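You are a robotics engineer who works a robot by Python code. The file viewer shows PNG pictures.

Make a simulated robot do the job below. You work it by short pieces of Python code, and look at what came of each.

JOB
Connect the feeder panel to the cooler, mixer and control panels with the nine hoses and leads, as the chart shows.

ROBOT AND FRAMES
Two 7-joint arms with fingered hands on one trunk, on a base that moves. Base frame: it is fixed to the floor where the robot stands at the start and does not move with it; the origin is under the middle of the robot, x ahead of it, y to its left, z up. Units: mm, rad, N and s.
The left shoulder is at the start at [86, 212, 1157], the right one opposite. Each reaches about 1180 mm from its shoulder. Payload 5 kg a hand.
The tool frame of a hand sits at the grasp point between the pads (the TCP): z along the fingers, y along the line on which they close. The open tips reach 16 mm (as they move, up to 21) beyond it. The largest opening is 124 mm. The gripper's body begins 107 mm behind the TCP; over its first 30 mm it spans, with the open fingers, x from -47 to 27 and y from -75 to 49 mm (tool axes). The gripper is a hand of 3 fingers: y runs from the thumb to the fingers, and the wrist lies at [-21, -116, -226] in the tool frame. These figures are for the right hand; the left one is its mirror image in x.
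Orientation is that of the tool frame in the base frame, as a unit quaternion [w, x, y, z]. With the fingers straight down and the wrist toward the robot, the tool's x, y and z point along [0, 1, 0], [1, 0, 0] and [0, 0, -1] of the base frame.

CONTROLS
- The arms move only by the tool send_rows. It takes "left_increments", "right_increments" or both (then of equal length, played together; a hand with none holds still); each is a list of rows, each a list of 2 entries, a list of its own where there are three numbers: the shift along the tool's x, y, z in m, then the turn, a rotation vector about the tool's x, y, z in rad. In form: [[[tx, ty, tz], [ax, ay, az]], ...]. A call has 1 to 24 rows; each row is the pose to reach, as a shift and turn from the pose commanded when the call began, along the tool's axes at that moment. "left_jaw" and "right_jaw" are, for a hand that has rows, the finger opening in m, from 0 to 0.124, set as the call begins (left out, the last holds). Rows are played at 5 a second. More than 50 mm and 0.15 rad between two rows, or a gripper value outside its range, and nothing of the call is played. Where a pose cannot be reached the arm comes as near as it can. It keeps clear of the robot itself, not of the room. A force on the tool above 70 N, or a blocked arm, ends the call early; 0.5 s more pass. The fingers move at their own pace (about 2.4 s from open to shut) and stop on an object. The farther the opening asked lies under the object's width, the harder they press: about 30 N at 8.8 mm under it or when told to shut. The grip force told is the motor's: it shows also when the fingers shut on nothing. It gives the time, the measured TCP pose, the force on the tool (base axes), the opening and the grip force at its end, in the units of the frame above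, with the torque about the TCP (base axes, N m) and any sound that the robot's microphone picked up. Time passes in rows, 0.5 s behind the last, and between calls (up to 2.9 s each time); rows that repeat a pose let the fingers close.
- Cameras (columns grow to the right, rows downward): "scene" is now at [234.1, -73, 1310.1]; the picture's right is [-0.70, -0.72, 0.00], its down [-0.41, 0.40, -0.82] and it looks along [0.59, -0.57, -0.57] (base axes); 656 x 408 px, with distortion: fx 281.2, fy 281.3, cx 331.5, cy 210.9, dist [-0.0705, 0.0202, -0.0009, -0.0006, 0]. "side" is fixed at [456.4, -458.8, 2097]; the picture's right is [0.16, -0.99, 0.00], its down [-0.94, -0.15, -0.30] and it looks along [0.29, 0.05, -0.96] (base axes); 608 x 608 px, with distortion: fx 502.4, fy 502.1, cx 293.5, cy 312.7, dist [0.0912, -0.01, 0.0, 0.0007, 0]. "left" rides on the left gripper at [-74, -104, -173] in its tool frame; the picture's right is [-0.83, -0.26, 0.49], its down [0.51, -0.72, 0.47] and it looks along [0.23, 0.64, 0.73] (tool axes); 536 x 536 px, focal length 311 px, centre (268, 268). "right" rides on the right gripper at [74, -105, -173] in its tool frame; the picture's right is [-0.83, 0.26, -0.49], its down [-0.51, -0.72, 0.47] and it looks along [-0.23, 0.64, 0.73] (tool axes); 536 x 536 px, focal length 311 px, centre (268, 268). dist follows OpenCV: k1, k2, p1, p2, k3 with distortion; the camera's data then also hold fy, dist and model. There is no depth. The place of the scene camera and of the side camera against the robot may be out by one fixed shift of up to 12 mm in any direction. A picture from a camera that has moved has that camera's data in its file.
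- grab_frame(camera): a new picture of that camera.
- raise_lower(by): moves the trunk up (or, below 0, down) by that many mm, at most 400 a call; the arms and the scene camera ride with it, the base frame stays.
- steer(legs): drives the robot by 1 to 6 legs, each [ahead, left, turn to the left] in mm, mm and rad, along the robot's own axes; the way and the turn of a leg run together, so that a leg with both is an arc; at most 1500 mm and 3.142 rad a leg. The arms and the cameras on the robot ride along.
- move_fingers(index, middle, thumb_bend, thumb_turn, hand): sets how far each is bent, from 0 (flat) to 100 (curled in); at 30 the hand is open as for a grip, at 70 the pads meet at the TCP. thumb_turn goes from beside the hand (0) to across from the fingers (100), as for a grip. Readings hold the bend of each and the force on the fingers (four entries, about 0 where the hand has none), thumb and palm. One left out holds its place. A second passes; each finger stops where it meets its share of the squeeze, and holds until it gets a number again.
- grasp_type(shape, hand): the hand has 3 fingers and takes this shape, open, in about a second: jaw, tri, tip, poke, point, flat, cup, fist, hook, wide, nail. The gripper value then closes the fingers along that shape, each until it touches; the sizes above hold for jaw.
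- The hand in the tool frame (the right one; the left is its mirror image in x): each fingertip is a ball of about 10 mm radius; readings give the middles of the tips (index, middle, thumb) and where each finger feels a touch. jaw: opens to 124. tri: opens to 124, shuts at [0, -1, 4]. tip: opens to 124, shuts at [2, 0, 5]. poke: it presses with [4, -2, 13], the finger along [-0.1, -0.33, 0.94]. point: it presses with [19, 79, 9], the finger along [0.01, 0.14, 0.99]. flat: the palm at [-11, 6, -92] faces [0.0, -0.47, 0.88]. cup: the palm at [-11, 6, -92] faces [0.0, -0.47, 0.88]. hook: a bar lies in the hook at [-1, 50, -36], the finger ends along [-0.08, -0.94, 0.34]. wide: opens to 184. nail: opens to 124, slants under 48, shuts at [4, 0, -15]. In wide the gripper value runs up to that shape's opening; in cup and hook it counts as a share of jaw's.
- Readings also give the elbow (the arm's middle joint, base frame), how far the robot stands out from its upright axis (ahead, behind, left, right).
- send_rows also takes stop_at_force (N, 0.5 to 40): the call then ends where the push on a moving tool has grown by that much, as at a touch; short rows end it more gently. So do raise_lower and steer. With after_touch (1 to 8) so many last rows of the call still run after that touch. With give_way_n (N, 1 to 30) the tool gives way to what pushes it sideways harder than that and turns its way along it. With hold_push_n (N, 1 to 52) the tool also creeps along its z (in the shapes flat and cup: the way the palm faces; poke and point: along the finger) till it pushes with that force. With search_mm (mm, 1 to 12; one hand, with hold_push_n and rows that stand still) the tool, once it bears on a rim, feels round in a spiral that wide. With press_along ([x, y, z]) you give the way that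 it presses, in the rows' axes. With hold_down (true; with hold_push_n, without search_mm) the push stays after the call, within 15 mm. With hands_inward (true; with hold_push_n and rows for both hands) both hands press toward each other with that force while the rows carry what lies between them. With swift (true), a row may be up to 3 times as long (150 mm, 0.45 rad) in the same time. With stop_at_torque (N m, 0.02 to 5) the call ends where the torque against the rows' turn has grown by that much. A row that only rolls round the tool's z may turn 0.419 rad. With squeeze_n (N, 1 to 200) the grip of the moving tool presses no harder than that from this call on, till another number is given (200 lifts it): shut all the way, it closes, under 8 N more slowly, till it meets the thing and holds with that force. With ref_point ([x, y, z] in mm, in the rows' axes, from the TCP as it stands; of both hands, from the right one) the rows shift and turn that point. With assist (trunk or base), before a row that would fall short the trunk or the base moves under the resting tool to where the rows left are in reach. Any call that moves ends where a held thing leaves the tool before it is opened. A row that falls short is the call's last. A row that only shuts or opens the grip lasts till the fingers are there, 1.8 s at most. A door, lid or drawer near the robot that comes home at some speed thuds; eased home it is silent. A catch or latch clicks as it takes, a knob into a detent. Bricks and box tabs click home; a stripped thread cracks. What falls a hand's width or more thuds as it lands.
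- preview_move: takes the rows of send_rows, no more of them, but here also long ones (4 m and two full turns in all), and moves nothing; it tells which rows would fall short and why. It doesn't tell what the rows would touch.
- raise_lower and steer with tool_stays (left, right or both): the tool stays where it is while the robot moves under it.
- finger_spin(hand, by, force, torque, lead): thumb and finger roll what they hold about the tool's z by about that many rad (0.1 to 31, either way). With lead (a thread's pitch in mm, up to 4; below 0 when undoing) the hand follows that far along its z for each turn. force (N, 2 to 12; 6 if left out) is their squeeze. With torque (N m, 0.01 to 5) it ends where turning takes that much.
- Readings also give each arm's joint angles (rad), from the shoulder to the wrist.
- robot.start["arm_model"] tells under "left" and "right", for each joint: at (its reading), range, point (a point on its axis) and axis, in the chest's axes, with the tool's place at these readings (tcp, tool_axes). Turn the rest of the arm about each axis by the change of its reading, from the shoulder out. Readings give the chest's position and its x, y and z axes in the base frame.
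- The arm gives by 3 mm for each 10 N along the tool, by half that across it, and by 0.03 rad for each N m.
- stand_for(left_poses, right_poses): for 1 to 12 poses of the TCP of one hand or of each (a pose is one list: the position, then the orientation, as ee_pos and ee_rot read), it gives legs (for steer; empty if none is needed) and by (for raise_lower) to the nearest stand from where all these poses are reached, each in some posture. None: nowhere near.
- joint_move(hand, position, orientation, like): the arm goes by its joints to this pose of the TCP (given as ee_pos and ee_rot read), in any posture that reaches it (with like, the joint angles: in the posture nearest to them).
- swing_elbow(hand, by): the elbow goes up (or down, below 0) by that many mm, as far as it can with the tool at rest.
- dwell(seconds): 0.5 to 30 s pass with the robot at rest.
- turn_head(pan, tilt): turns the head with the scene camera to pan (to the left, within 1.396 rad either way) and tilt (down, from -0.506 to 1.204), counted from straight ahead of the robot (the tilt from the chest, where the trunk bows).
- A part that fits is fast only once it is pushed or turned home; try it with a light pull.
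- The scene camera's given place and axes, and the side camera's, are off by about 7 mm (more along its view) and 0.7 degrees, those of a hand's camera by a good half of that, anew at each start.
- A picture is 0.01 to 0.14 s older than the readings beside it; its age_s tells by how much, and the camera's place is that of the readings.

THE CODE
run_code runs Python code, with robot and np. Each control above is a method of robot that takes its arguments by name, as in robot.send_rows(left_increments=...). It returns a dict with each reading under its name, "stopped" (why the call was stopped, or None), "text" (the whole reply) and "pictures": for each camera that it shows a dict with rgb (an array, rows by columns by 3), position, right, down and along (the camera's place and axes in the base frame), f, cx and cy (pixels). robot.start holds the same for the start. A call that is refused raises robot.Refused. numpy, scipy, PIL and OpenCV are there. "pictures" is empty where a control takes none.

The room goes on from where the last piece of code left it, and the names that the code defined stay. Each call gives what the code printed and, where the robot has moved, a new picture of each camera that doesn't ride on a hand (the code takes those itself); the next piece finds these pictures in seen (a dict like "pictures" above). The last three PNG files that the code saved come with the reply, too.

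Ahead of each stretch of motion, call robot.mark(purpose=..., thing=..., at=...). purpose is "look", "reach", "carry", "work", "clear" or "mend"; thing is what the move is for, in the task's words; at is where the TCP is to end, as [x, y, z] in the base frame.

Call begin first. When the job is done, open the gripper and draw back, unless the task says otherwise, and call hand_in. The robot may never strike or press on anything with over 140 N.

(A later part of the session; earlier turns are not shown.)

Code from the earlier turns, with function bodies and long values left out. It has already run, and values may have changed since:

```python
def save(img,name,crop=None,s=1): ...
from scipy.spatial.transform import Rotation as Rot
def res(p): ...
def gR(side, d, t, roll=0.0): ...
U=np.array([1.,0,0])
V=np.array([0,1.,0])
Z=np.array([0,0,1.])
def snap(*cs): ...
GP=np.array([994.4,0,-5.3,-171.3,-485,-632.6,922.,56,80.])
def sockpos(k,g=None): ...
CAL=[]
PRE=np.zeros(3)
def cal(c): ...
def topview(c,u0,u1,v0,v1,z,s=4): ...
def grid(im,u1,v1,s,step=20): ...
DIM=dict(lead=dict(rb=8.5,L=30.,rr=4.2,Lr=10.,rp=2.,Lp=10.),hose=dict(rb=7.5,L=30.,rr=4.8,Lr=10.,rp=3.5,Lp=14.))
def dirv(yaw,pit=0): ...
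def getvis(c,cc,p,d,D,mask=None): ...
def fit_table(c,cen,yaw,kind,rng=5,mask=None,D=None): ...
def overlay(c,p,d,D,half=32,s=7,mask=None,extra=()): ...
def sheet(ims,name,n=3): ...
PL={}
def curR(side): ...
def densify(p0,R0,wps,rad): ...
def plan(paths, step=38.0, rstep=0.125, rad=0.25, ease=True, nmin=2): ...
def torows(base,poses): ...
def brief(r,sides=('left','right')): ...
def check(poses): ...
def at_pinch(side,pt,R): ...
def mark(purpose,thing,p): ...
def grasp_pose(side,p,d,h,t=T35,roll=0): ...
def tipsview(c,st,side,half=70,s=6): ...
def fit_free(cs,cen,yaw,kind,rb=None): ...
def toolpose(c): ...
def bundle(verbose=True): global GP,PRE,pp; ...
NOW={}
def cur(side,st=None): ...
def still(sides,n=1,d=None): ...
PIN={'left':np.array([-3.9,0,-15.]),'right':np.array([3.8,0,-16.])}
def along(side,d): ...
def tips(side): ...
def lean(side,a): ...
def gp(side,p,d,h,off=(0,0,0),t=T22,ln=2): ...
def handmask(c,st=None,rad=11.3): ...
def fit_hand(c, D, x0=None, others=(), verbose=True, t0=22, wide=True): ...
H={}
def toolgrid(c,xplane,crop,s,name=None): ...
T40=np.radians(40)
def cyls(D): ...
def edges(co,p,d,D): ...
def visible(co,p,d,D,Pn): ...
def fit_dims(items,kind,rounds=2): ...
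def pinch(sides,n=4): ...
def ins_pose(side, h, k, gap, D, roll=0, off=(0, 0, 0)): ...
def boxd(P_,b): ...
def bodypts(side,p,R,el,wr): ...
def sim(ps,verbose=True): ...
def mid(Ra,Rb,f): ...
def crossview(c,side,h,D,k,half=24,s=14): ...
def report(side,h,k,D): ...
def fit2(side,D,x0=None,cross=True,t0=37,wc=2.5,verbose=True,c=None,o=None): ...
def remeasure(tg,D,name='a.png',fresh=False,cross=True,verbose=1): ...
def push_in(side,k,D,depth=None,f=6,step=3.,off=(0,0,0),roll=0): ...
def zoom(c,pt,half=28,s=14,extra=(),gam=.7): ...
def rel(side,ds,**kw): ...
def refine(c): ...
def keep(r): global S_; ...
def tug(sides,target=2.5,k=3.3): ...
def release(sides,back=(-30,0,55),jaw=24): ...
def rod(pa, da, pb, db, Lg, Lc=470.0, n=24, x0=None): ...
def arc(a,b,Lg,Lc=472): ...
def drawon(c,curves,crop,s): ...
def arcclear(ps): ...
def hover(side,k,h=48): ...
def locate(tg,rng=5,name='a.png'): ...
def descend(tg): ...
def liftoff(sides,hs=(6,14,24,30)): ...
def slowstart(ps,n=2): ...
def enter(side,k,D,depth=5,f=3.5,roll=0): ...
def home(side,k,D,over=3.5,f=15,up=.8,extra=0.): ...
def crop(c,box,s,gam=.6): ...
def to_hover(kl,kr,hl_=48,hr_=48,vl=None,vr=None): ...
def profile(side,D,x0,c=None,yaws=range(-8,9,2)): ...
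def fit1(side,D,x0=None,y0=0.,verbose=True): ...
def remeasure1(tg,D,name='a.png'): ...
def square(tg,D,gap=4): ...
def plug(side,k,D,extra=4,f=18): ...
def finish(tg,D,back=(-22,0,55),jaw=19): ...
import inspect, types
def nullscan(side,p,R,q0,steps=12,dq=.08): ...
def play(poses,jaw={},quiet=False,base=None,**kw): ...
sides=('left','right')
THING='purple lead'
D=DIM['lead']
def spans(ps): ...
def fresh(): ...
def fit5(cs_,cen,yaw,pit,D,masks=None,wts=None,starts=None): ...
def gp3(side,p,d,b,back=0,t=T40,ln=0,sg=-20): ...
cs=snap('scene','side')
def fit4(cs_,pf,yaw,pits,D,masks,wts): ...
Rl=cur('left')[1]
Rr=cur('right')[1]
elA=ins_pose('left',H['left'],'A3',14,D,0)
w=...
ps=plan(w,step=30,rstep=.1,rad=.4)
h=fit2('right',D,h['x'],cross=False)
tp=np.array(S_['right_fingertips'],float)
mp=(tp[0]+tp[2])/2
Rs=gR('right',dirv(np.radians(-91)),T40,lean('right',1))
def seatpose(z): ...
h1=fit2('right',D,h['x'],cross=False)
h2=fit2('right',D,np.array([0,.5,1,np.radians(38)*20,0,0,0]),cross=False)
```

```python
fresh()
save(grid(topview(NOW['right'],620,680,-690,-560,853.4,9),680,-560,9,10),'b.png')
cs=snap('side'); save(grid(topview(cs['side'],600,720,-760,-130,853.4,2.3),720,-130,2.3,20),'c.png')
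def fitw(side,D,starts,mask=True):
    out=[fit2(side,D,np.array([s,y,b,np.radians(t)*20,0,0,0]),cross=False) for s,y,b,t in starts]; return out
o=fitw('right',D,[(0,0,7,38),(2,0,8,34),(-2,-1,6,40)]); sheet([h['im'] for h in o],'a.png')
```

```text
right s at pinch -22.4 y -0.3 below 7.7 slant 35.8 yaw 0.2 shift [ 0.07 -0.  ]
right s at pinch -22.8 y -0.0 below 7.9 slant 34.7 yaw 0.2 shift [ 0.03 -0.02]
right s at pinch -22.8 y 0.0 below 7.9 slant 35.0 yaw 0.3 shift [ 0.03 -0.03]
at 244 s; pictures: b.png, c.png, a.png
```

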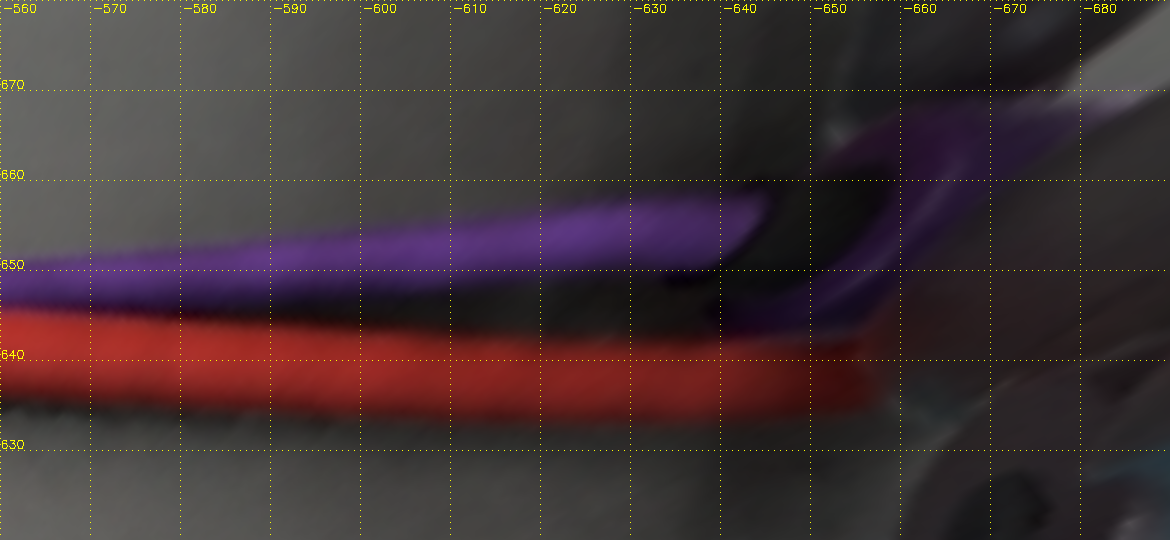

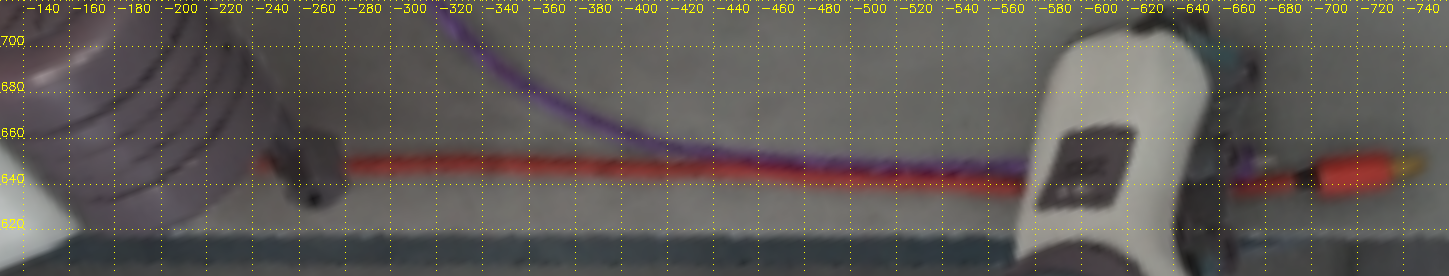

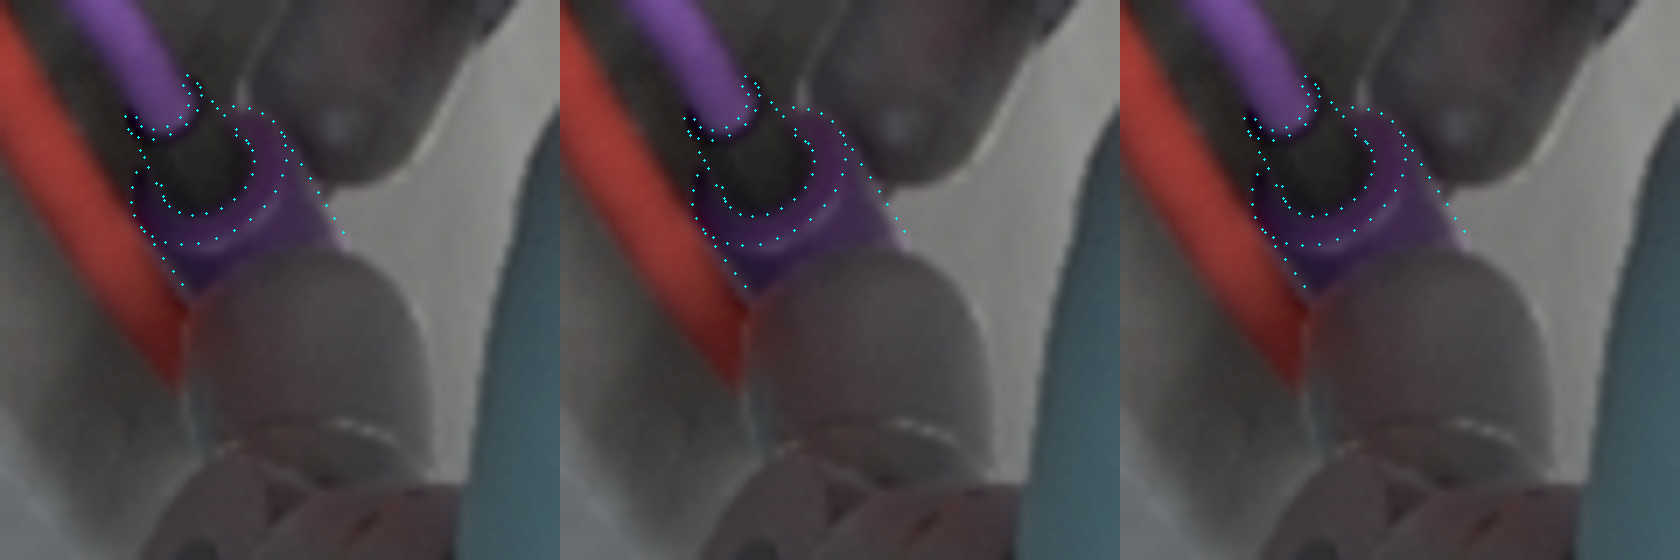

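```python
p,R=cur('right'); mark('mend',THING,p+[38,0,-4])
Rg=gR('right',dirv(np.radians(-93)),T40,lean('right',4))
pt=p+R@PIN['right']
r=play(plan(dict(right=[at_pinch('right',pt+[12,0,2.5],mid(R,Rg,.3)),at_pinch('right',pt+[40,0,-.5],Rg)]),step=12,rad=.3),stop_at_force=6)
p,R=cur('right'); pt=p+R@PIN['right']; print(pt)
r=play(dict(right=[at_pinch('right',(pt[0],pt[1]-1,pt[2]-.5),Rg),at_pinch('right',(pt[0],pt[1]-2,864),Rg),at_pinch('right',(pt[0],pt[1]-2.5,862.2),Rg)]),jaw=dict(right=21)); tips('right')
PL['puR']=(np.array([pt[0]-1,pt[1]-22.7,857.6]),dirv(np.radians(-93))); locate(dict(right='puR'),rng=3.75)
p,R=cur('right'); pp,dd=PL['puR']; print('s',(p+R@PIN['right']-pp)@dd,'lat',np.cross(dd,p+R@PIN['right']-pp)[2])
```

```text
t 245.8 stopped None {}
  >> right joints allow a turn about the tool's z of: [0.524, -4.538]
  right pinch [ 691.32 -648.78  865.56] F [-1.57 -0.76  4.7 ] gap 8.5 grip 2.9 ff [2.2, 0.0, 0.0, 0.0, 4.8, 0.1] elb [ 369. -896. 1171.] q [ 0.91  1.11 -1.38  2.18 -0.   -1.65  1.06]
[ 691.32 -648.78  865.56]
t 246.9 stopped None {}
  >> right joints allow a turn about the tool's z of: [0.524, -4.538]
  right pinch [ 690.28 -652.69  862.87] F [-0.18 -1.06  0.4 ] gap 19.1 grip 0.2 ff [0.0, 0.1, 0.0, 0.0, 0.0, 0.0] elb [ 366. -901. 1170.] q [ 0.9   1.11 -1.38  2.17 -0.02 -1.65  1.06]
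 tips right [array([ 708.92, -653.66,  862.59]), array([ 667.89, -652.78,  864.37])] touch []
puR [ 690.42 -665.47  857.6 ] yaw -89.8 moved [-0.68 -8.97] score 3.23
s -27.77572622486426 lat -0.0876054655095572
at 247 s; pictures: scene, side, a.png
```

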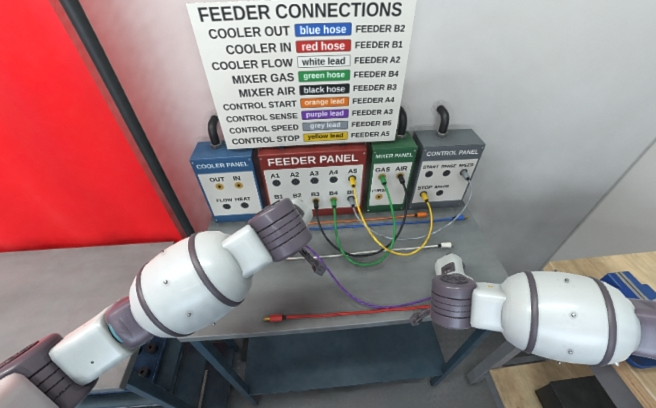

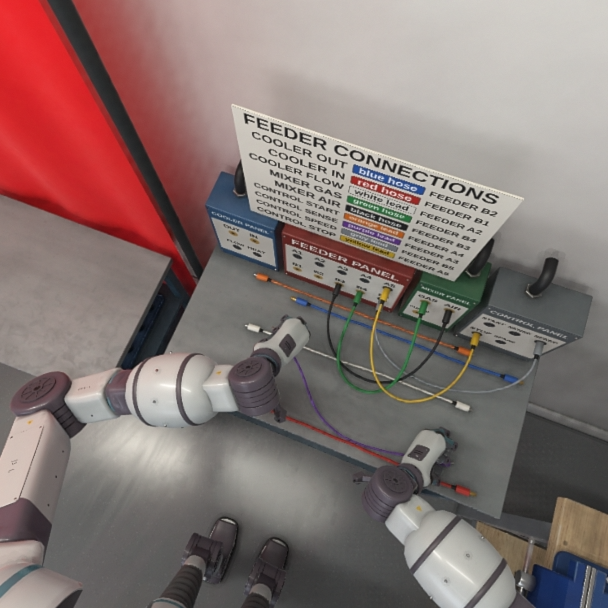

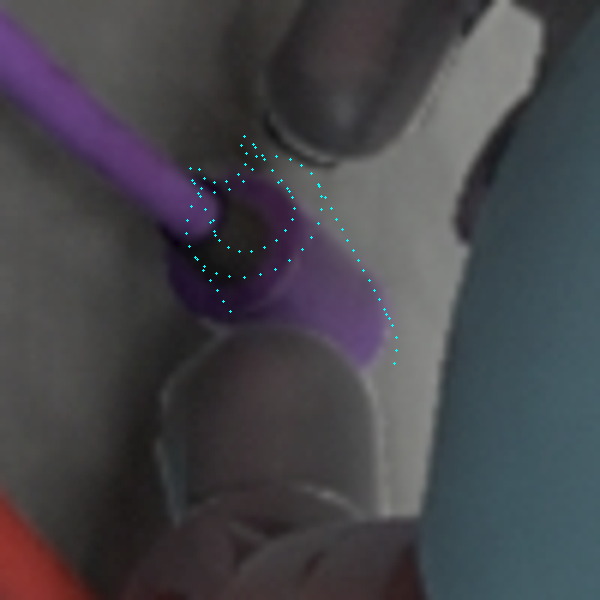

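```python
fresh(); m=handmask(NOW['right']); res=[]
for du in(-6,-3):
  for dv in(0,4,8):
    for yw in(-85,-76,-68):
        p2,d2,sc_=fit_table(NOW['right'],np.array([690+du,-665+dv,857.6]),np.radians(yw),'lead',0,mask=m); res.append((sc_,p2,d2))
res.sort(key=lambda a:-a[0]); p,R=cur('right')
for sc_,pp,dd in res[:5]: print('%.2f'%sc_,pp-15*dd,'yaw %.1f'%np.degrees(np.arctan2(dd[1],dd[0])),'s %.1f'%((p+R@PIN['right']-pp)@dd),'lat %.1f'%np.cross(dd,p+R@PIN['right']-pp)[2])
sheet([overlay(NOW['right'],pp,dd,D,50,6,m) for sc_,pp,dd in res[:3]],'a.png')
save(grid(topview(NOW['right'],630,720,-700,-540,852.6,7),720,-540,7,10),'b.png')
```

```text
Traceback (most recent call last):
  File "code117", line 1, in <module>
    fresh(); m=handmask(NOW['right']); res=[]
    ~~~~~^^
  File "code106", line 3, in fresh
    r=robot.grab_frame(camera=s_); c=dict(r['pictures'][s_]); c['name']=s_; c['st']=LOG[-1]; NOW[s_]=c; refine(c)
                                                                                                        ~~~~~~^^^
  File "code56", line 4, in refine
    cc=cal(c); o={}
  File "code14", line 54, in cal
    return adj(premove(c,PRE),pp[c['name']])
                              ~~^^^^^^^^^^^
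IndexError: only integers, slices (`:`), ellipsis (`...`), numpy.newaxis (`None`) and integer or boolean arrays are valid indices
at 247 s; pictures: none, as the robot has not moved
```

```python
GP_old=GP.copy(); PRE_old=np.array(PRE).copy(); print(len(CAL),[c['name'] for c,o in CAL])
cams=['scene','side','left','right']; pp={k:np.zeros(6) for k in cams}
bundle(False); bundle(True); print('dGP',GP-GP_old,'dPRE',PRE-PRE_old)
import copy; PP_SAVE=copy.deepcopy(pp)
import dis,builtins
used=set()
def names(co):
    for i in dis.get_instructions(co):
        if i.opname=='LOAD_GLOBAL': used.add(i.argval)
    for c_ in co.co_consts:
        if hasattr(c_,'co_code'): names(c_)
for k_,v_ in list(globals().items()):
    if isinstance(v_,types.FunctionType) and v_.__code__.co_filename.startswith('code'): names(v_.__code__)
print(sorted(n for n in used if not hasattr(builtins,n) and not isinstance(globals().get(n),(types.FunctionType,types.ModuleType))))
```

```text
14 ['side', 'scene', 'right', 'left', 'left', 'right', 'scene', 'left', 'left', 'right', 'left', 'right', 'left', 'right']
rms 1.33 grid [ 992.99   -0.     -9.5  -174.99 -488.84 -635.34  922.17   56.02   79.69] -0.1 +- [0.37 0.   0.47 0.38 0.35 0.38 0.48]
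rms 0.68 grid [ 993.19   -0.     -9.39 -175.12 -489.05 -636.05  922.81   56.04   79.9 ] -0.08 +- [0.33 0.   0.43 0.34 0.31 0.35 0.46]
scene [-3.99 -7.89 -0.25] [0.31 0.12 0.48] +- [1.8  2.14 1.03] [0.14 0.13 0.1 ]
side [-0.16 -5.98 -4.95] [-0.14 -0.35  0.09] +- [2.01 2.24 1.14] [0.13 0.12 0.13]
left [ 3.3  -1.78 -3.88] [-0.39 -0.01  0.26] +- [0.41 0.38 0.44] [0.08 0.06 0.06]
right [0.94 1.66 0.12] [-0.29  0.25 -0.36] +- [0.42 0.49 0.56] [0.08 0.06 0.06]
left 3 [-0.37 -0.02 -1.5 ] [ 0.01 -0.03  0.01]
right 2 [-0.13  0.32  0.76] [-0.05 -0.06  0.07]
left 7 [ 0.25  0.26 -0.05] [-0.07 -0.03 -0.06]
right 9 [ 0.21  0.26 -0.47] [ 0.    0.03 -0.05]
left 6 [-0.2   0.01  0.04] [-0.02  0.05  0.  ]
right 8 [ 0.26 -0.59  0.39] [-0.04 -0.01 -0.02]
dGP [ 0. -0.  0.  0. -0. -0.  0.  0.  0.] dPRE [ 0.  0. -0.]
['AM', 'ARCS', 'B', 'BOX', 'C0', 'CAL', 'DIM', 'FR', 'GP', 'GRID', 'H', 'HH', 'KIND', 'LOG', 'MOUNT', 'MS', 'NOW', 'OBS0', 'P', 'PIN', 'PL', 'PRE', 'ROLL', 'Rot', 'Rs', 'SG', 'S_', 'Slerp', 'T40', 'THING', 'TIPOBS', 'U', 'V', 'Z', 'ZT', 'cams', 'chR', 'chp', 'keys', 'mp', 'pp', 'robot', 'socks', 'used']
at 247 s; pictures: none, as the robot has not moved
```

```python
fresh()
def multifit(side,cen,yaws,kind,dus=(-3,0,3),dvs=(-4,0,4),show=3):
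    mk=handmask(NOW[side]); out=[]
    for du in dus:
      for dv in dvs:
        for yw in yaws:
            p2,d2,sc_=fit_table(NOW[side],np.array([cen[0]+du,cen[1]+dv,857.6]),np.radians(yw),kind,0,mask=mk); out.append((sc_,p2,d2))
    out.sort(key=lambda a:-a[0]); p,R=cur(side); e=p+R@PIN[side]; uq=[]
    for o in out:
        if all(np.linalg.norm(o[1]-x[1])>1 for x in uq): uq.append(o)
    for sc_,a,b in uq[:5]: print('%.2f'%sc_,a-15*b,'yaw %.1f'%np.degrees(np.arctan2(b[1],b[0])),'s %.1f'%((e-a)@b),'lat %.1f'%np.cross(b,e-a)[2])
    sheet([overlay(NOW[side],a,b,DIM[kind],50,6,mk) for sc_,a,b in uq[:show]],'a.png'); return uq
uq=multifit('right',(686,-661),(-85,-76,-68),'lead',dus=(-2,1))
save(grid(topview(NOW['right'],630,720,-700,-540,852.6,7),720,-540,7,10),'b.png')
```

```text
4.12 [ 687.8 -660.4  857.6] yaw -75.8 s -21.9 lat 4.3
3.14 [ 686.27 -659.22  857.6 ] yaw -65.5 s -19.3 lat 6.4
at 247 s; pictures: a.png, b.png
```

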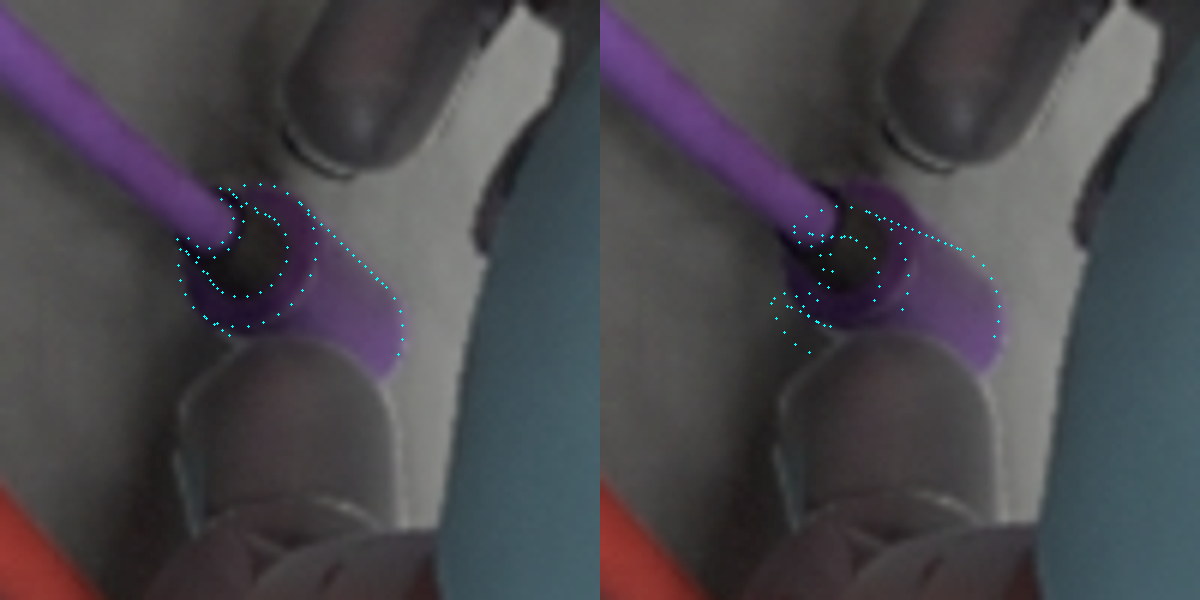

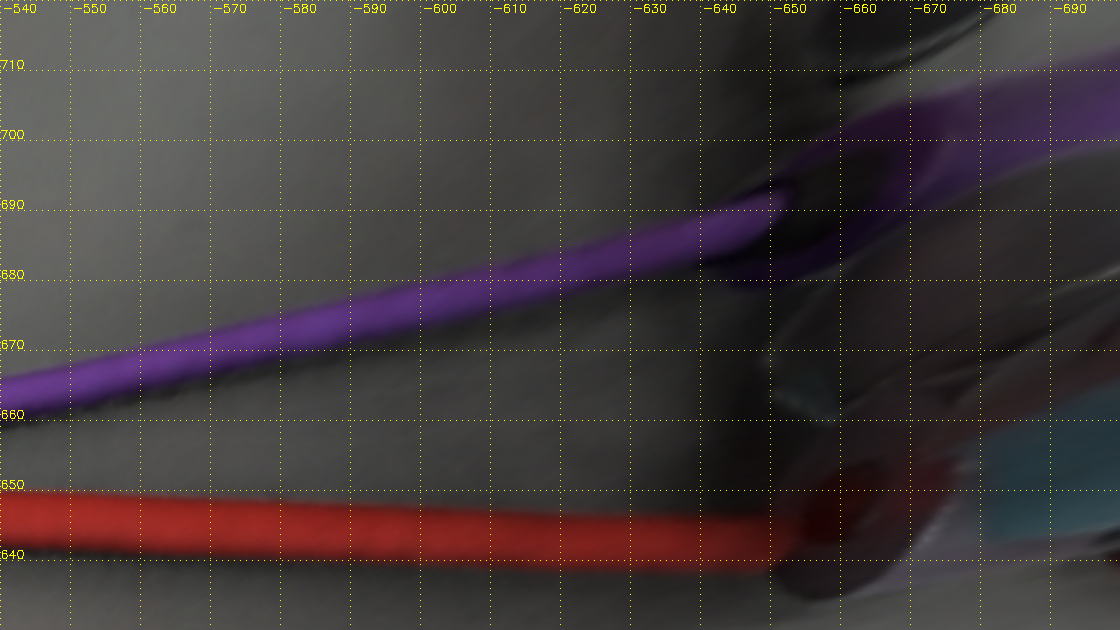

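```python
PL['puR']=(uq[0][1],dirv(np.radians(-77)))
g=gp('right',*PL['puR'],12.2,t=T40,ln=4); g=(g[0]+PL['puR'][1]*.7,g[1])
mark('mend',THING,g[0])
r=play(plan(dict(right=[g]),step=5,rstep=.09,ease=False),jaw=dict(right=22)); tips('right')
pinch(('right',),2)
if S_['right_finger_gap']>5:
    p,R=cur('right'); play(dict(right=[(p+np.array([0,.1*h_,h_]),R) for h_ in(4,10,14)]))
    H['right']=fit2('right',D,cross=False); H['left']=fit2('left',D,H['left']['x'],cross=False); sheet([H[s_]['im'] for s_ in sides],'a.png')
```

```text
t 248.4 stopped None {}
  >> right joints allow a turn about the tool's z of: [3.84, -4.538]
  right pinch [ 687.06 -651.75  861.93] F [0.68 0.15 5.8 ] gap 21.8 grip 0.0 ff [0.0, 0.1, 0.0, 0.0, 3.7, 0.1] elb [ 336. -923. 1202.] q [ 0.88  1.22 -1.42  2.22 -0.12 -1.37  0.97]
 tips right [array([ 707.99, -647.55,  860.77]), array([ 668.17, -656.51,  862.36])] touch [None, None, array([ 676.36, -655.87,  849.45])]
t 249.2 stopped None {}
  >> right joints allow a turn about the tool's z of: [3.84, -4.538]
  right pinch [ 688.02 -652.19  862.  ] F [0.99 0.63 4.7 ] gap 21.3 grip 0.0 ff [0.0, 0.1, 0.0, 0.0, 2.0, 0.0] elb [ 332. -921. 1203.] q [ 0.88  1.22 -1.42  2.22 -0.12 -1.37  0.97]
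 tips right [array([ 708.95, -647.99,  860.85]), array([ 666.41, -657.65,  860.98])] touch [None, None, array([ 674.36, -657.19,  849.32])]
t 250.8 stopped None {}
  >> right joints allow a turn about the tool's z of: [3.84, -4.538]
  right pinch [ 687.28 -653.92  862.05] F [ 1.78 -1.55  3.6 ] gap 9.4 grip 4.9 ff [7.2, 0.0, 0.1, 0.0, 4.5, 0.0] elb [ 332. -924. 1202.] q [ 0.88  1.22 -1.42  2.22 -0.12 -1.37  0.97]
 tips right [array([ 700.93, -650.36,  859.86]), array([ 671.36, -657.67,  862.1 ])] touch [array([ 694.76, -653.91,  855.61]), None, array([ 678.37, -656.65,  860.22])]
t 251.8 stopped None {}
  >> right joints allow a turn about the tool's z of: [3.84, -4.538]
  right pinch [ 688.14 -650.84  874.02] F [ 0.74 -0.55 -0.7 ] gap 8.8 grip 3.0 ff [3.3, 0.0, 0.1, 0.0, 3.2, 0.1] elb [ 335. -924. 1208.] q [ 0.89  1.23 -1.41  2.24 -0.1  -1.38  0.95]
right s at pinch -20.3 y 0.7 below 3.9 slant 39.5 yaw 3.3 shift [-0.01 -0.05]
left s at pinch -16.3 y 0.9 below 3.0 slant 35.6 yaw 1.5 shift [-0.02  0.  ]
at 252 s; pictures: scene, side, a.png
```

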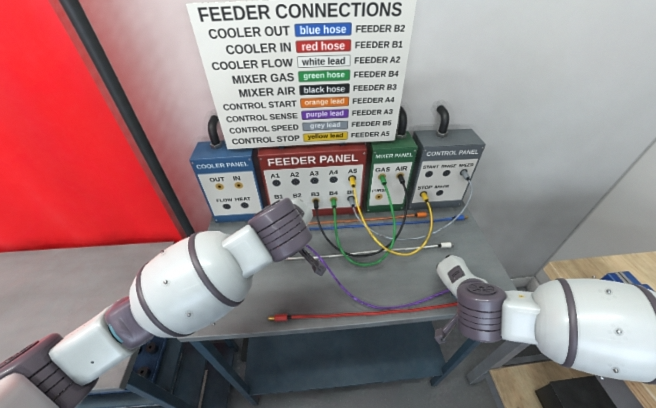

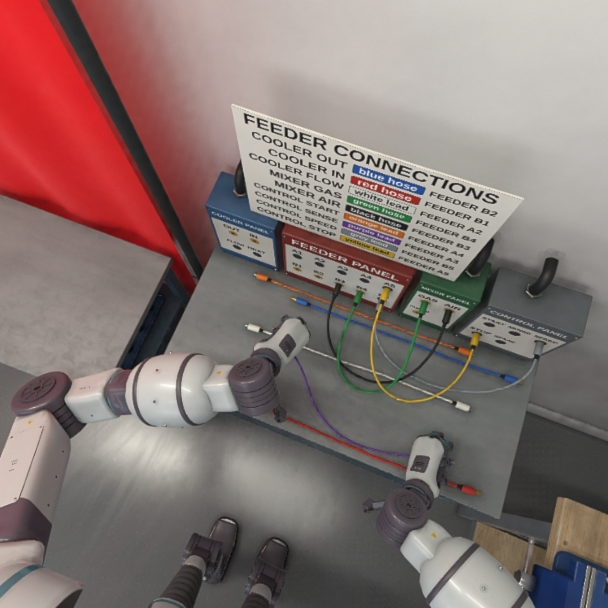

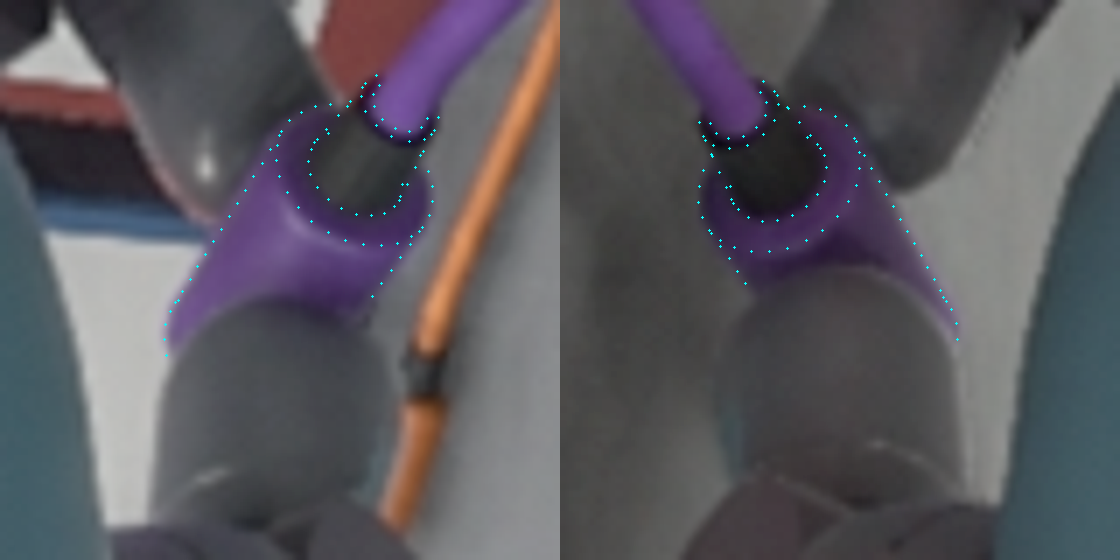

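```python
TG=dict(right='SENSE'); ROLL=dict(left=0,right=lean('right',-6))
el=ins_pose('left',H['left'],'A3',14,D,0); er=ins_pose('right',H['right'],'SENSE',13,D,ROLL['right'])
Rl=cur('left')[1]; Rr=cur('right')[1]
Rw=Rot.from_rotvec(Z*np.radians(14)).as_matrix()@Rot.from_rotvec(-V*np.radians(8)).as_matrix()@el[1]
w=dict(left=[at_pinch('left',(795,-250,1035),mid(Rl,Rw,.2)),at_pinch('left',(820,-335,1075),mid(Rl,Rw,.55)),at_pinch('left',(875,-405,1075),mid(Rl,Rw,.9)),at_pinch('left',(905,-420,1060),Rw)],
       right=[at_pinch('right',(700,-660,985),mid(Rr,er[1],.2)),at_pinch('right',(785,-680,1065),mid(Rr,er[1],.6)),at_pinch('right',(895,-690,1060),mid(Rr,er[1],.95)),er])
ps=plan(w,step=38,rstep=.11,rad=.4); txt=check(ps); print(txt); sim(ps); arcclear(ps); spans(ps)
assert txt.startswith('every row')
mark('carry',THING,er[0])
r=play(slowstart(ps),jaw=dict(right=0),squeeze_n=200)
H['left']=fit2('left',D,H['left']['x'],cross=False)
remeasure(TG,D); save(np.hstack([NOW['left']['rgb'],NOW['right']['rgb']]),'c.png')
```

```text
every row is in reach
left fingertips at the last pose, as now bent (base frame): [[793.0, -617.0, 1056.0], [767.0, -604.0, 1110.0], [794.0, -588.0, 1061.0]]
right fingertips at the last pose, as now bent (base frame): [[779.0, -866.0, 1003.0], [758.0, -872.0, 1057.0], [773.0, -895.0, 1011.0]]
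 sim left joint margin 0.36 (j4) least clearance (103, 'panel', 8) elbow [ 594.   58. 1119.]
 sim right joint margin 0.15 (j4) least clearance (56, 'panel', 11) elbow [ 410. -910. 1265.]
 arm to arm 146 row 15 (np.int64(13), np.int64(8)) rows 16 pinch span max 465
 arcs left {}
 arcs right {'grey': (9, 15, 12)}
tail spans [429, 413, 397, 382, 370, 357, 345, 333, 322, 310, 300, 291, 286, 278, 277, 277]
t 255.9 stopped None {}
  >> left joints allow a turn about the tool's z of: [3.491, -2.967]
  >> right joints allow a turn about the tool's z of: [0.524, -2.967]
  left pinch [ 906.1  -420.9  1059.29] F [ 0.28 -0.35 -0.8 ] gap 6.3 grip 13.6 ff [14.3, 0.0, 0.0, 0.0, 14.4, 0.0] elb [ 593.   57. 1120.] q [ 1.22  0.31 -1.16  1.77  0.45 -1.12 -0.25]
  right pinch [ 948.83 -692.02 1006.64] F [-0.04  0.2   0.2 ] gap 6.6 grip 13.4 ff [17.6, 0.1, 0.0, 0.0, 16.8, 0.0] elb [ 409. -911. 1264.] q [ 1.3   1.16 -1.26  1.53  1.83 -0.69 -1.64]
left s at pinch -16.1 y 0.7 below 4.1 slant 45.2 yaw -0.8 shift [-0.06 -0.02]
right s at pinch -20.8 y -0.3 below 3.1 slant 36.1 yaw 0.6 shift [-1.1   0.02]
  right SENSE tip-socket [-13.03  -4.3    0.17] yaw -2.6 pitch 3.4
at 256 s; pictures: scene, side, a.png, c.png
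```

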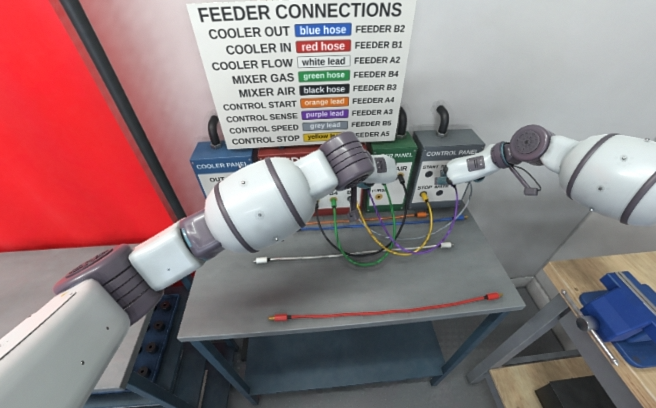

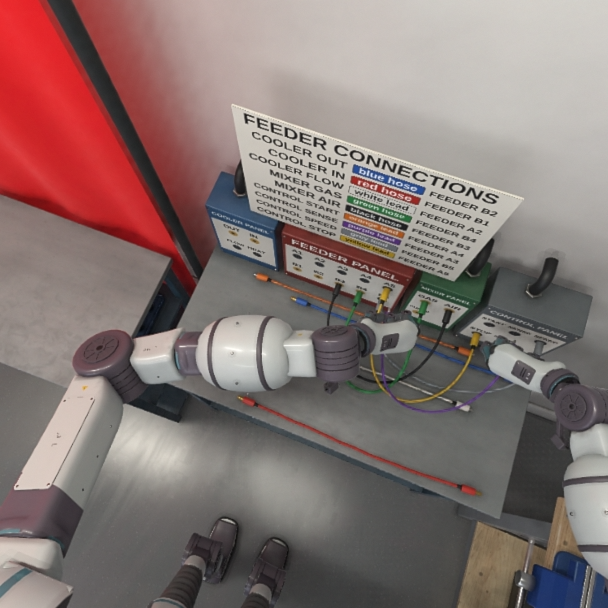

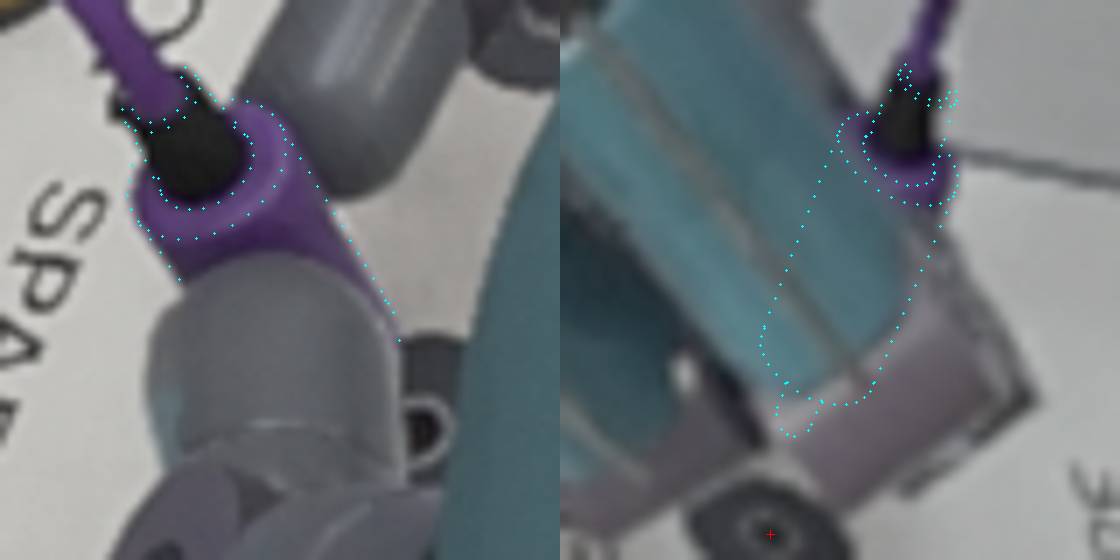

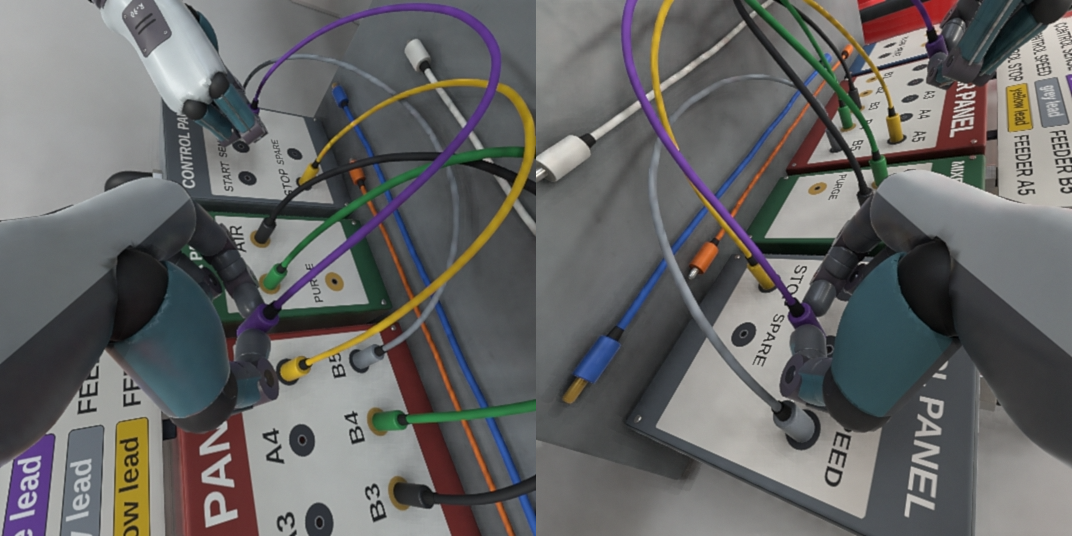

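```python
H['right']=fit1('right',D,H['right']['x']); report('right',H['right'],'SENSE',D)
o=fitw('left',D,[(-2,.7,3.5,32),(-1,.7,4.5,27),(-2,.7,3,36)])
sheet([H['right']['im']]+[x['im'] for x in o],'a.png',2)
```

```text
right s at pinch -22.0 y 0.3 below 3.7 slant 35.3 yaw -1.1 +- 1.2
  right SENSE tip-socket [-11.87  -4.79   0.13] yaw -4.1 pitch 4.4
left s at pinch -17.2 y 0.9 below 3.7 slant 26.6 yaw 4.5 shift [ 0.01 -0.  ]
left s at pinch -17.3 y 1.0 below 3.8 slant 26.6 yaw 4.5 shift [0.02 0.03]
left s at pinch -15.8 y 0.5 below 4.0 slant 45.2 yaw -0.9 shift [-0.04 -0.08]
at 256 s; pictures: a.png
```

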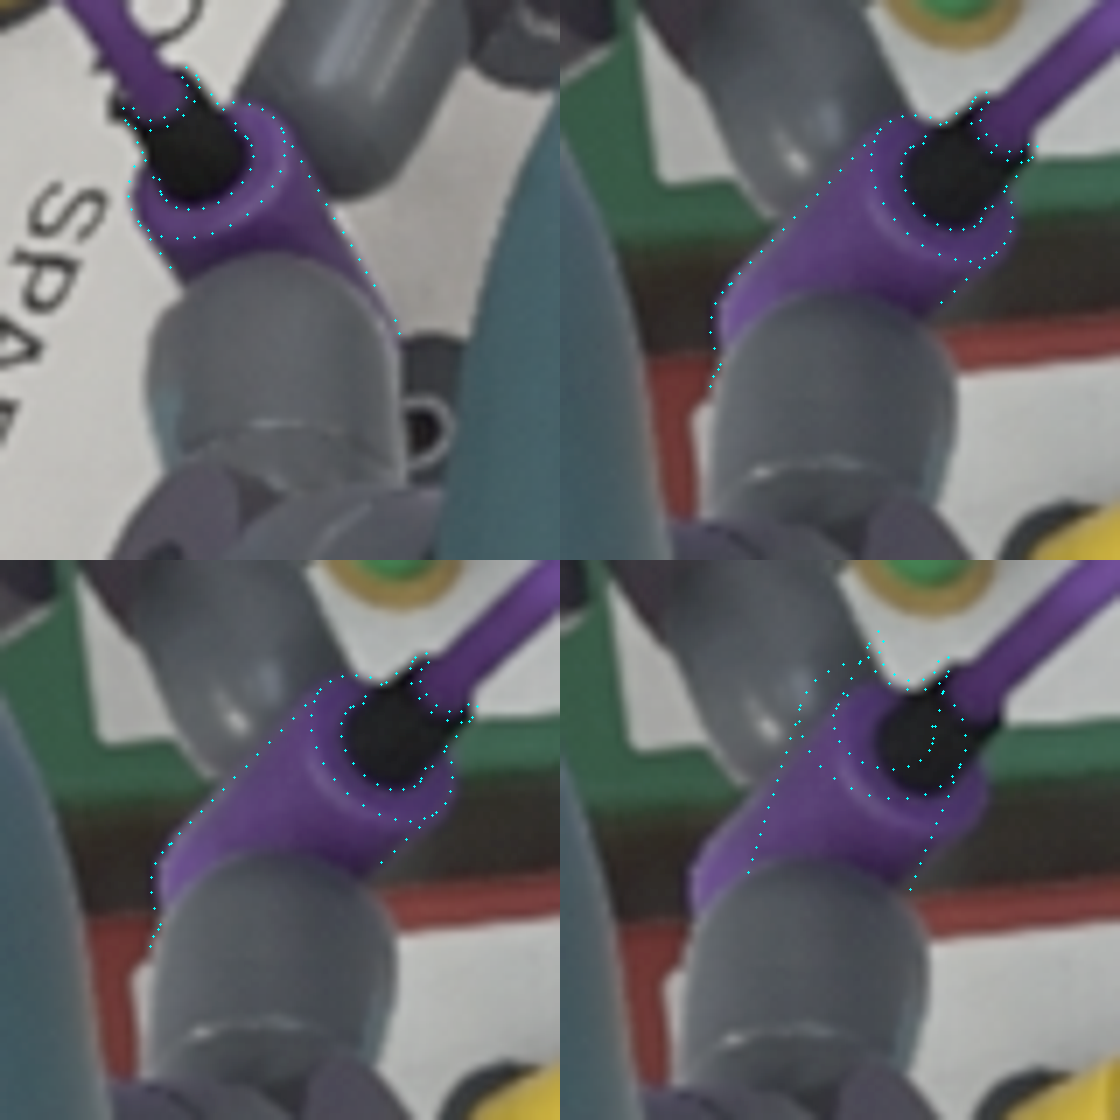

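```python
H['left']=o[0]
def endmom(pa,da,pb,db,Lg,Lc=497):
    Q=rod(pa,da,pb,db,Lg,Lc); l=Lc/24; out=[]
    for d_,t_ in((da,Q[1]-Q[0]),(db,Q[-2]-Q[-1])):
        t_=t_/np.linalg.norm(t_); k=2*(t_-d_)/l; up=Z-d_*(Z@d_); up/=np.linalg.norm(up)
        out.append((round(-k@up*1000,1),round(k@np.cross(up,d_)*1000,1)))
    return out,Q
def tail(side,pose=None):
    p,R=pose or cur(side); return p+R@(H[side]['a']-40*H[side]['d']),-R@H[side]['d']
print('now (tail-down, yaw) curvature 1/m',endmom(*tail('left'),*tail('right'),118)[0]); 
p,R=cur('left'); ax=R[:,1]
for pos,pit in(((905,-420,1060),25),((905,-420,1060),40),((890,-400,1050),40),((880,-380,1040),45),((880,-400,1060),55)):
    Rn=Rot.from_rotvec(ax*np.sign(-ax[1])*np.radians(pit)).as_matrix()@R; ps_=at_pinch('left',pos,Rn)
    mm,Q=endmom(*tail('left',ps_),*tail('right'),118); print(pos,pit,'plug pitch %.0f'%np.degrees(np.arcsin((Rn@H['left']['d'])[2])),mm,np.round(Q[[3,6,9,12]]).tolist())
    sim(dict(left=[ps_])); arcclear(dict(left=[ps_]))
for a,b,Lg in(('A3','SENSE',118),('A5','STOP',118),('B5','SPEED',118),('B4','GAS',150),('B3','AIR',150),('A4','START',118),('OUT','B2',150),('IN','B1',150),('FLOW','A2',118)):
    print(a,b,endmom(sockpos(a)-40*U,-U,sockpos(b)-40*U,-U,Lg)[0])
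```

```text
now (tail-down, yaw) curvature 1/m [(np.float64(11.7), np.float64(2.0)), (np.float64(12.6), np.float64(-3.0))]
(905, -420, 1060) 25 plug pitch 42 [(np.float64(7.1), np.float64(2.3)), (np.float64(13.8), np.float64(-3.4))] [[853.0, -432.0, 993.0], [827.0, -455.0, 942.0], [810.0, -496.0, 899.0], [805.0, -555.0, 881.0]]
 sim left joint margin 0.66 (j4) least clearance (124, 'panel', 8) elbow [ 572.   64. 1091.]
 arm to arm 148 row 0 (np.int64(8), np.int64(8)) rows 1 pinch span max 281
 arcs left {}
(905, -420, 1060) 40 plug pitch 57 [(np.float64(4.1), np.float64(2.6)), (np.float64(14.4), np.float64(-4.0))] [[867.0, -429.0, 984.0], [845.0, -452.0, 930.0], [828.0, -494.0, 889.0], [819.0, -552.0, 873.0]]
 sim left joint margin 0.68 (j4) least clearance (130, 'panel', 11) elbow [ 558.   64. 1072.]
 arm to arm 147 row 0 (np.int64(8), np.int64(8)) rows 1 pinch span max 281
 arcs left {}
(890, -400, 1050) 40 plug pitch 57 [(np.float64(4.0), np.float64(4.4)), (np.float64(14.2), np.float64(-5.2))] [[852.0, -411.0, 974.0], [833.0, -440.0, 923.0], [820.0, -488.0, 886.0], [815.0, -548.0, 875.0]]
 sim left joint margin 0.63 (j4) least clearance (127, 'table', 9) elbow [ 545.   85. 1066.]
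 arm to arm 170 row 0 (np.int64(13), np.int64(8)) rows 1 pinch span max 301
 arcs left {}
(880, -380, 1040) 45 plug pitch 62 [(np.float64(3.0), np.float64(6.5)), (np.float64(14.3), np.float64(-6.9))] [[848.0, -393.0, 962.0], [832.0, -428.0, 914.0], [822.0, -480.0, 882.0], [820.0, -541.0, 875.0]]
 sim left joint margin 0.62 (j4) least clearance (102, 'table', 9) elbow [ 526.  104. 1055.]
 arm to arm 193 row 0 (np.int64(13), np.int64(8)) rows 1 pinch span max 322
 arcs left {}
(880, -400, 1060) 55 plug pitch 71 [(np.float64(1.5), np.float64(4.9)), (np.float64(14.5), np.float64(-6.0))] [[858.0, -408.0, 978.0], [844.0, -436.0, 925.0], [831.0, -483.0, 887.0], [825.0, -543.0, 875.0]]
 sim left joint margin 0.66 (j4) least clearance (94, 'table', 9) elbow [ 534.   86. 1054.]
 arm to arm 171 row 0 (np.int64(13), np.int64(8)) rows 1 pinch span max 305
 arcs left {}
A3 SENSE [(np.float64(10.0), np.float64(19.1)), (np.float64(10.0), np.float64(-19.1))]
A5 STOP [(np.float64(13.9), np.float64(0.6)), (np.float64(11.6), np.float64(-3.7))]
B5 SPEED [(np.float64(8.9), np.float64(12.9)), (np.float64(14.3), np.float64(-10.6))]
B4 GAS [(np.float64(8.6), np.float64(-1.8)), (np.float64(6.3), np.float64(4.2))]
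B3 AIR [(np.float64(6.2), np.float64(4.0)), (np.float64(8.3), np.float64(-2.1))]
A4 START [(np.float64(13.2), np.float64(5.8)), (np.float64(13.2), np.float64(-5.8))]
OUT B2 [(np.float64(7.9), np.float64(-0.3)), (np.float64(7.0), np.float64(-1.9))]
IN B1 [(np.float64(4.9), np.float64(-5.6)), (np.float64(9.6), np.float64(3.0))]
FLOW A2 [(np.float64(11.5), np.float64(2.6)), (np.float64(13.4), np.float64(0.4))]
at 256 s; pictures: none, as the robot has not moved
```

```python
p,R=cur('left'); ax=R[:,1]*np.sign(-R[1,1])
lp=at_pinch('left',(892,-398,1050),Rot.from_rotvec(ax*np.radians(36)).as_matrix()@R)
mark('work',THING,ins_pose('right',H['right'],'SENSE',-11,D,ROLL['right'])[0])
r=play(plan(dict(left=[lp],right=[ins_pose('right',H['right'],'SENSE',6,D,ROLL['right'])]),step=20,rstep=.14,ease=False))
H['right']=fit1('right',D,H['right']['x']); report('right',H['right'],'SENSE',D)
H['left']=fit2('left',D,H['left']['x'],cross=False)
sheet([H[s_]['im'] for s_ in sides],'a.png')
if np.degrees(H['right']['x'][3]/20)>29:
    ok1=plug('right','SENSE',D); print('SENSE',ok1)
    H['left']=fit2('left',D,H['left']['x'],cross=False); save(H['left']['im'],'b.png')
```

```text
t 258.6 stopped None {}
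  >> left joints allow a turn about the tool's z of: [3.316, -3.491]
  >> right joints allow a turn about the tool's z of: [0.698, -2.793]
  left pinch [ 891.7 -398.6 1050.6] F [ 0.12 -0.08  0.5 ] gap 7.0 grip 14.0 ff [13.8, 0.0, 0.0, 0.0, 13.8, 0.0] elb [ 543.   81. 1061.] q [ 1.07  0.38 -1.3   1.89 -0.36 -1.01 -0.18]
  right pinch [ 952.31 -689.6  1008.93] F [-0.9   0.83 -0.4 ] gap 6.9 grip 13.7 ff [12.0, 0.0, 0.1, 0.1, 11.2, 0.0] elb [ 430. -898. 1260.] q [ 1.33  1.11 -1.24  1.46  1.9  -0.83 -1.72]
right s at pinch -20.6 y 0.5 below 5.1 slant 34.8 yaw 0.3 +- 1.5
  right SENSE tip-socket [-8.57  0.56  0.21] yaw 1.5 pitch 0.4
left s at pinch -16.6 y 0.7 below 3.8 slant 27.7 yaw 1.5 shift [0.02 0.02]
t 260.3 stopped None {}
  >> right joints allow a turn about the tool's z of: [0.698, -2.618]
  right pinch [ 964.8  -688.65 1009.24] F [-2.94 -1.06 -1.  ] gap 6.9 grip 25.6 ff [16.3, 0.0, 0.0, 0.1, 16.4, 0.0] elb [ 439. -893. 1260.] q [ 1.34  1.09 -1.24  1.43  1.87 -0.83 -1.68]
  right SENSE tip-socket [3.83 0.54 0.48] yaw -0.2 pitch 0.3
t 261.8 stopped None {'heard': 'snap'}
  >> right joints allow a turn about the tool's z of: [0.698, -2.793]
  >> heard: snap
  right pinch [ 974.1  -688.87 1010.23] F [-12.14  -1.13  -4.7 ] gap 5.9 grip 29.4 ff [25.8, 0.0, 0.0, 0.0, 27.4, 0.0] elb [ 433. -892. 1250.] q [ 1.31  1.09 -1.22  1.44  1.86 -0.77 -1.72]
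  right SENSE tip-socket [13.46  0.29  3.53] yaw -0.3 pitch 3.9
SENSE True
left s at pinch -16.3 y 0.9 below 3.8 slant 28.5 yaw 2.5 shift [0.   0.01]
at 262 s; pictures: scene, side, a.png, b.png
```

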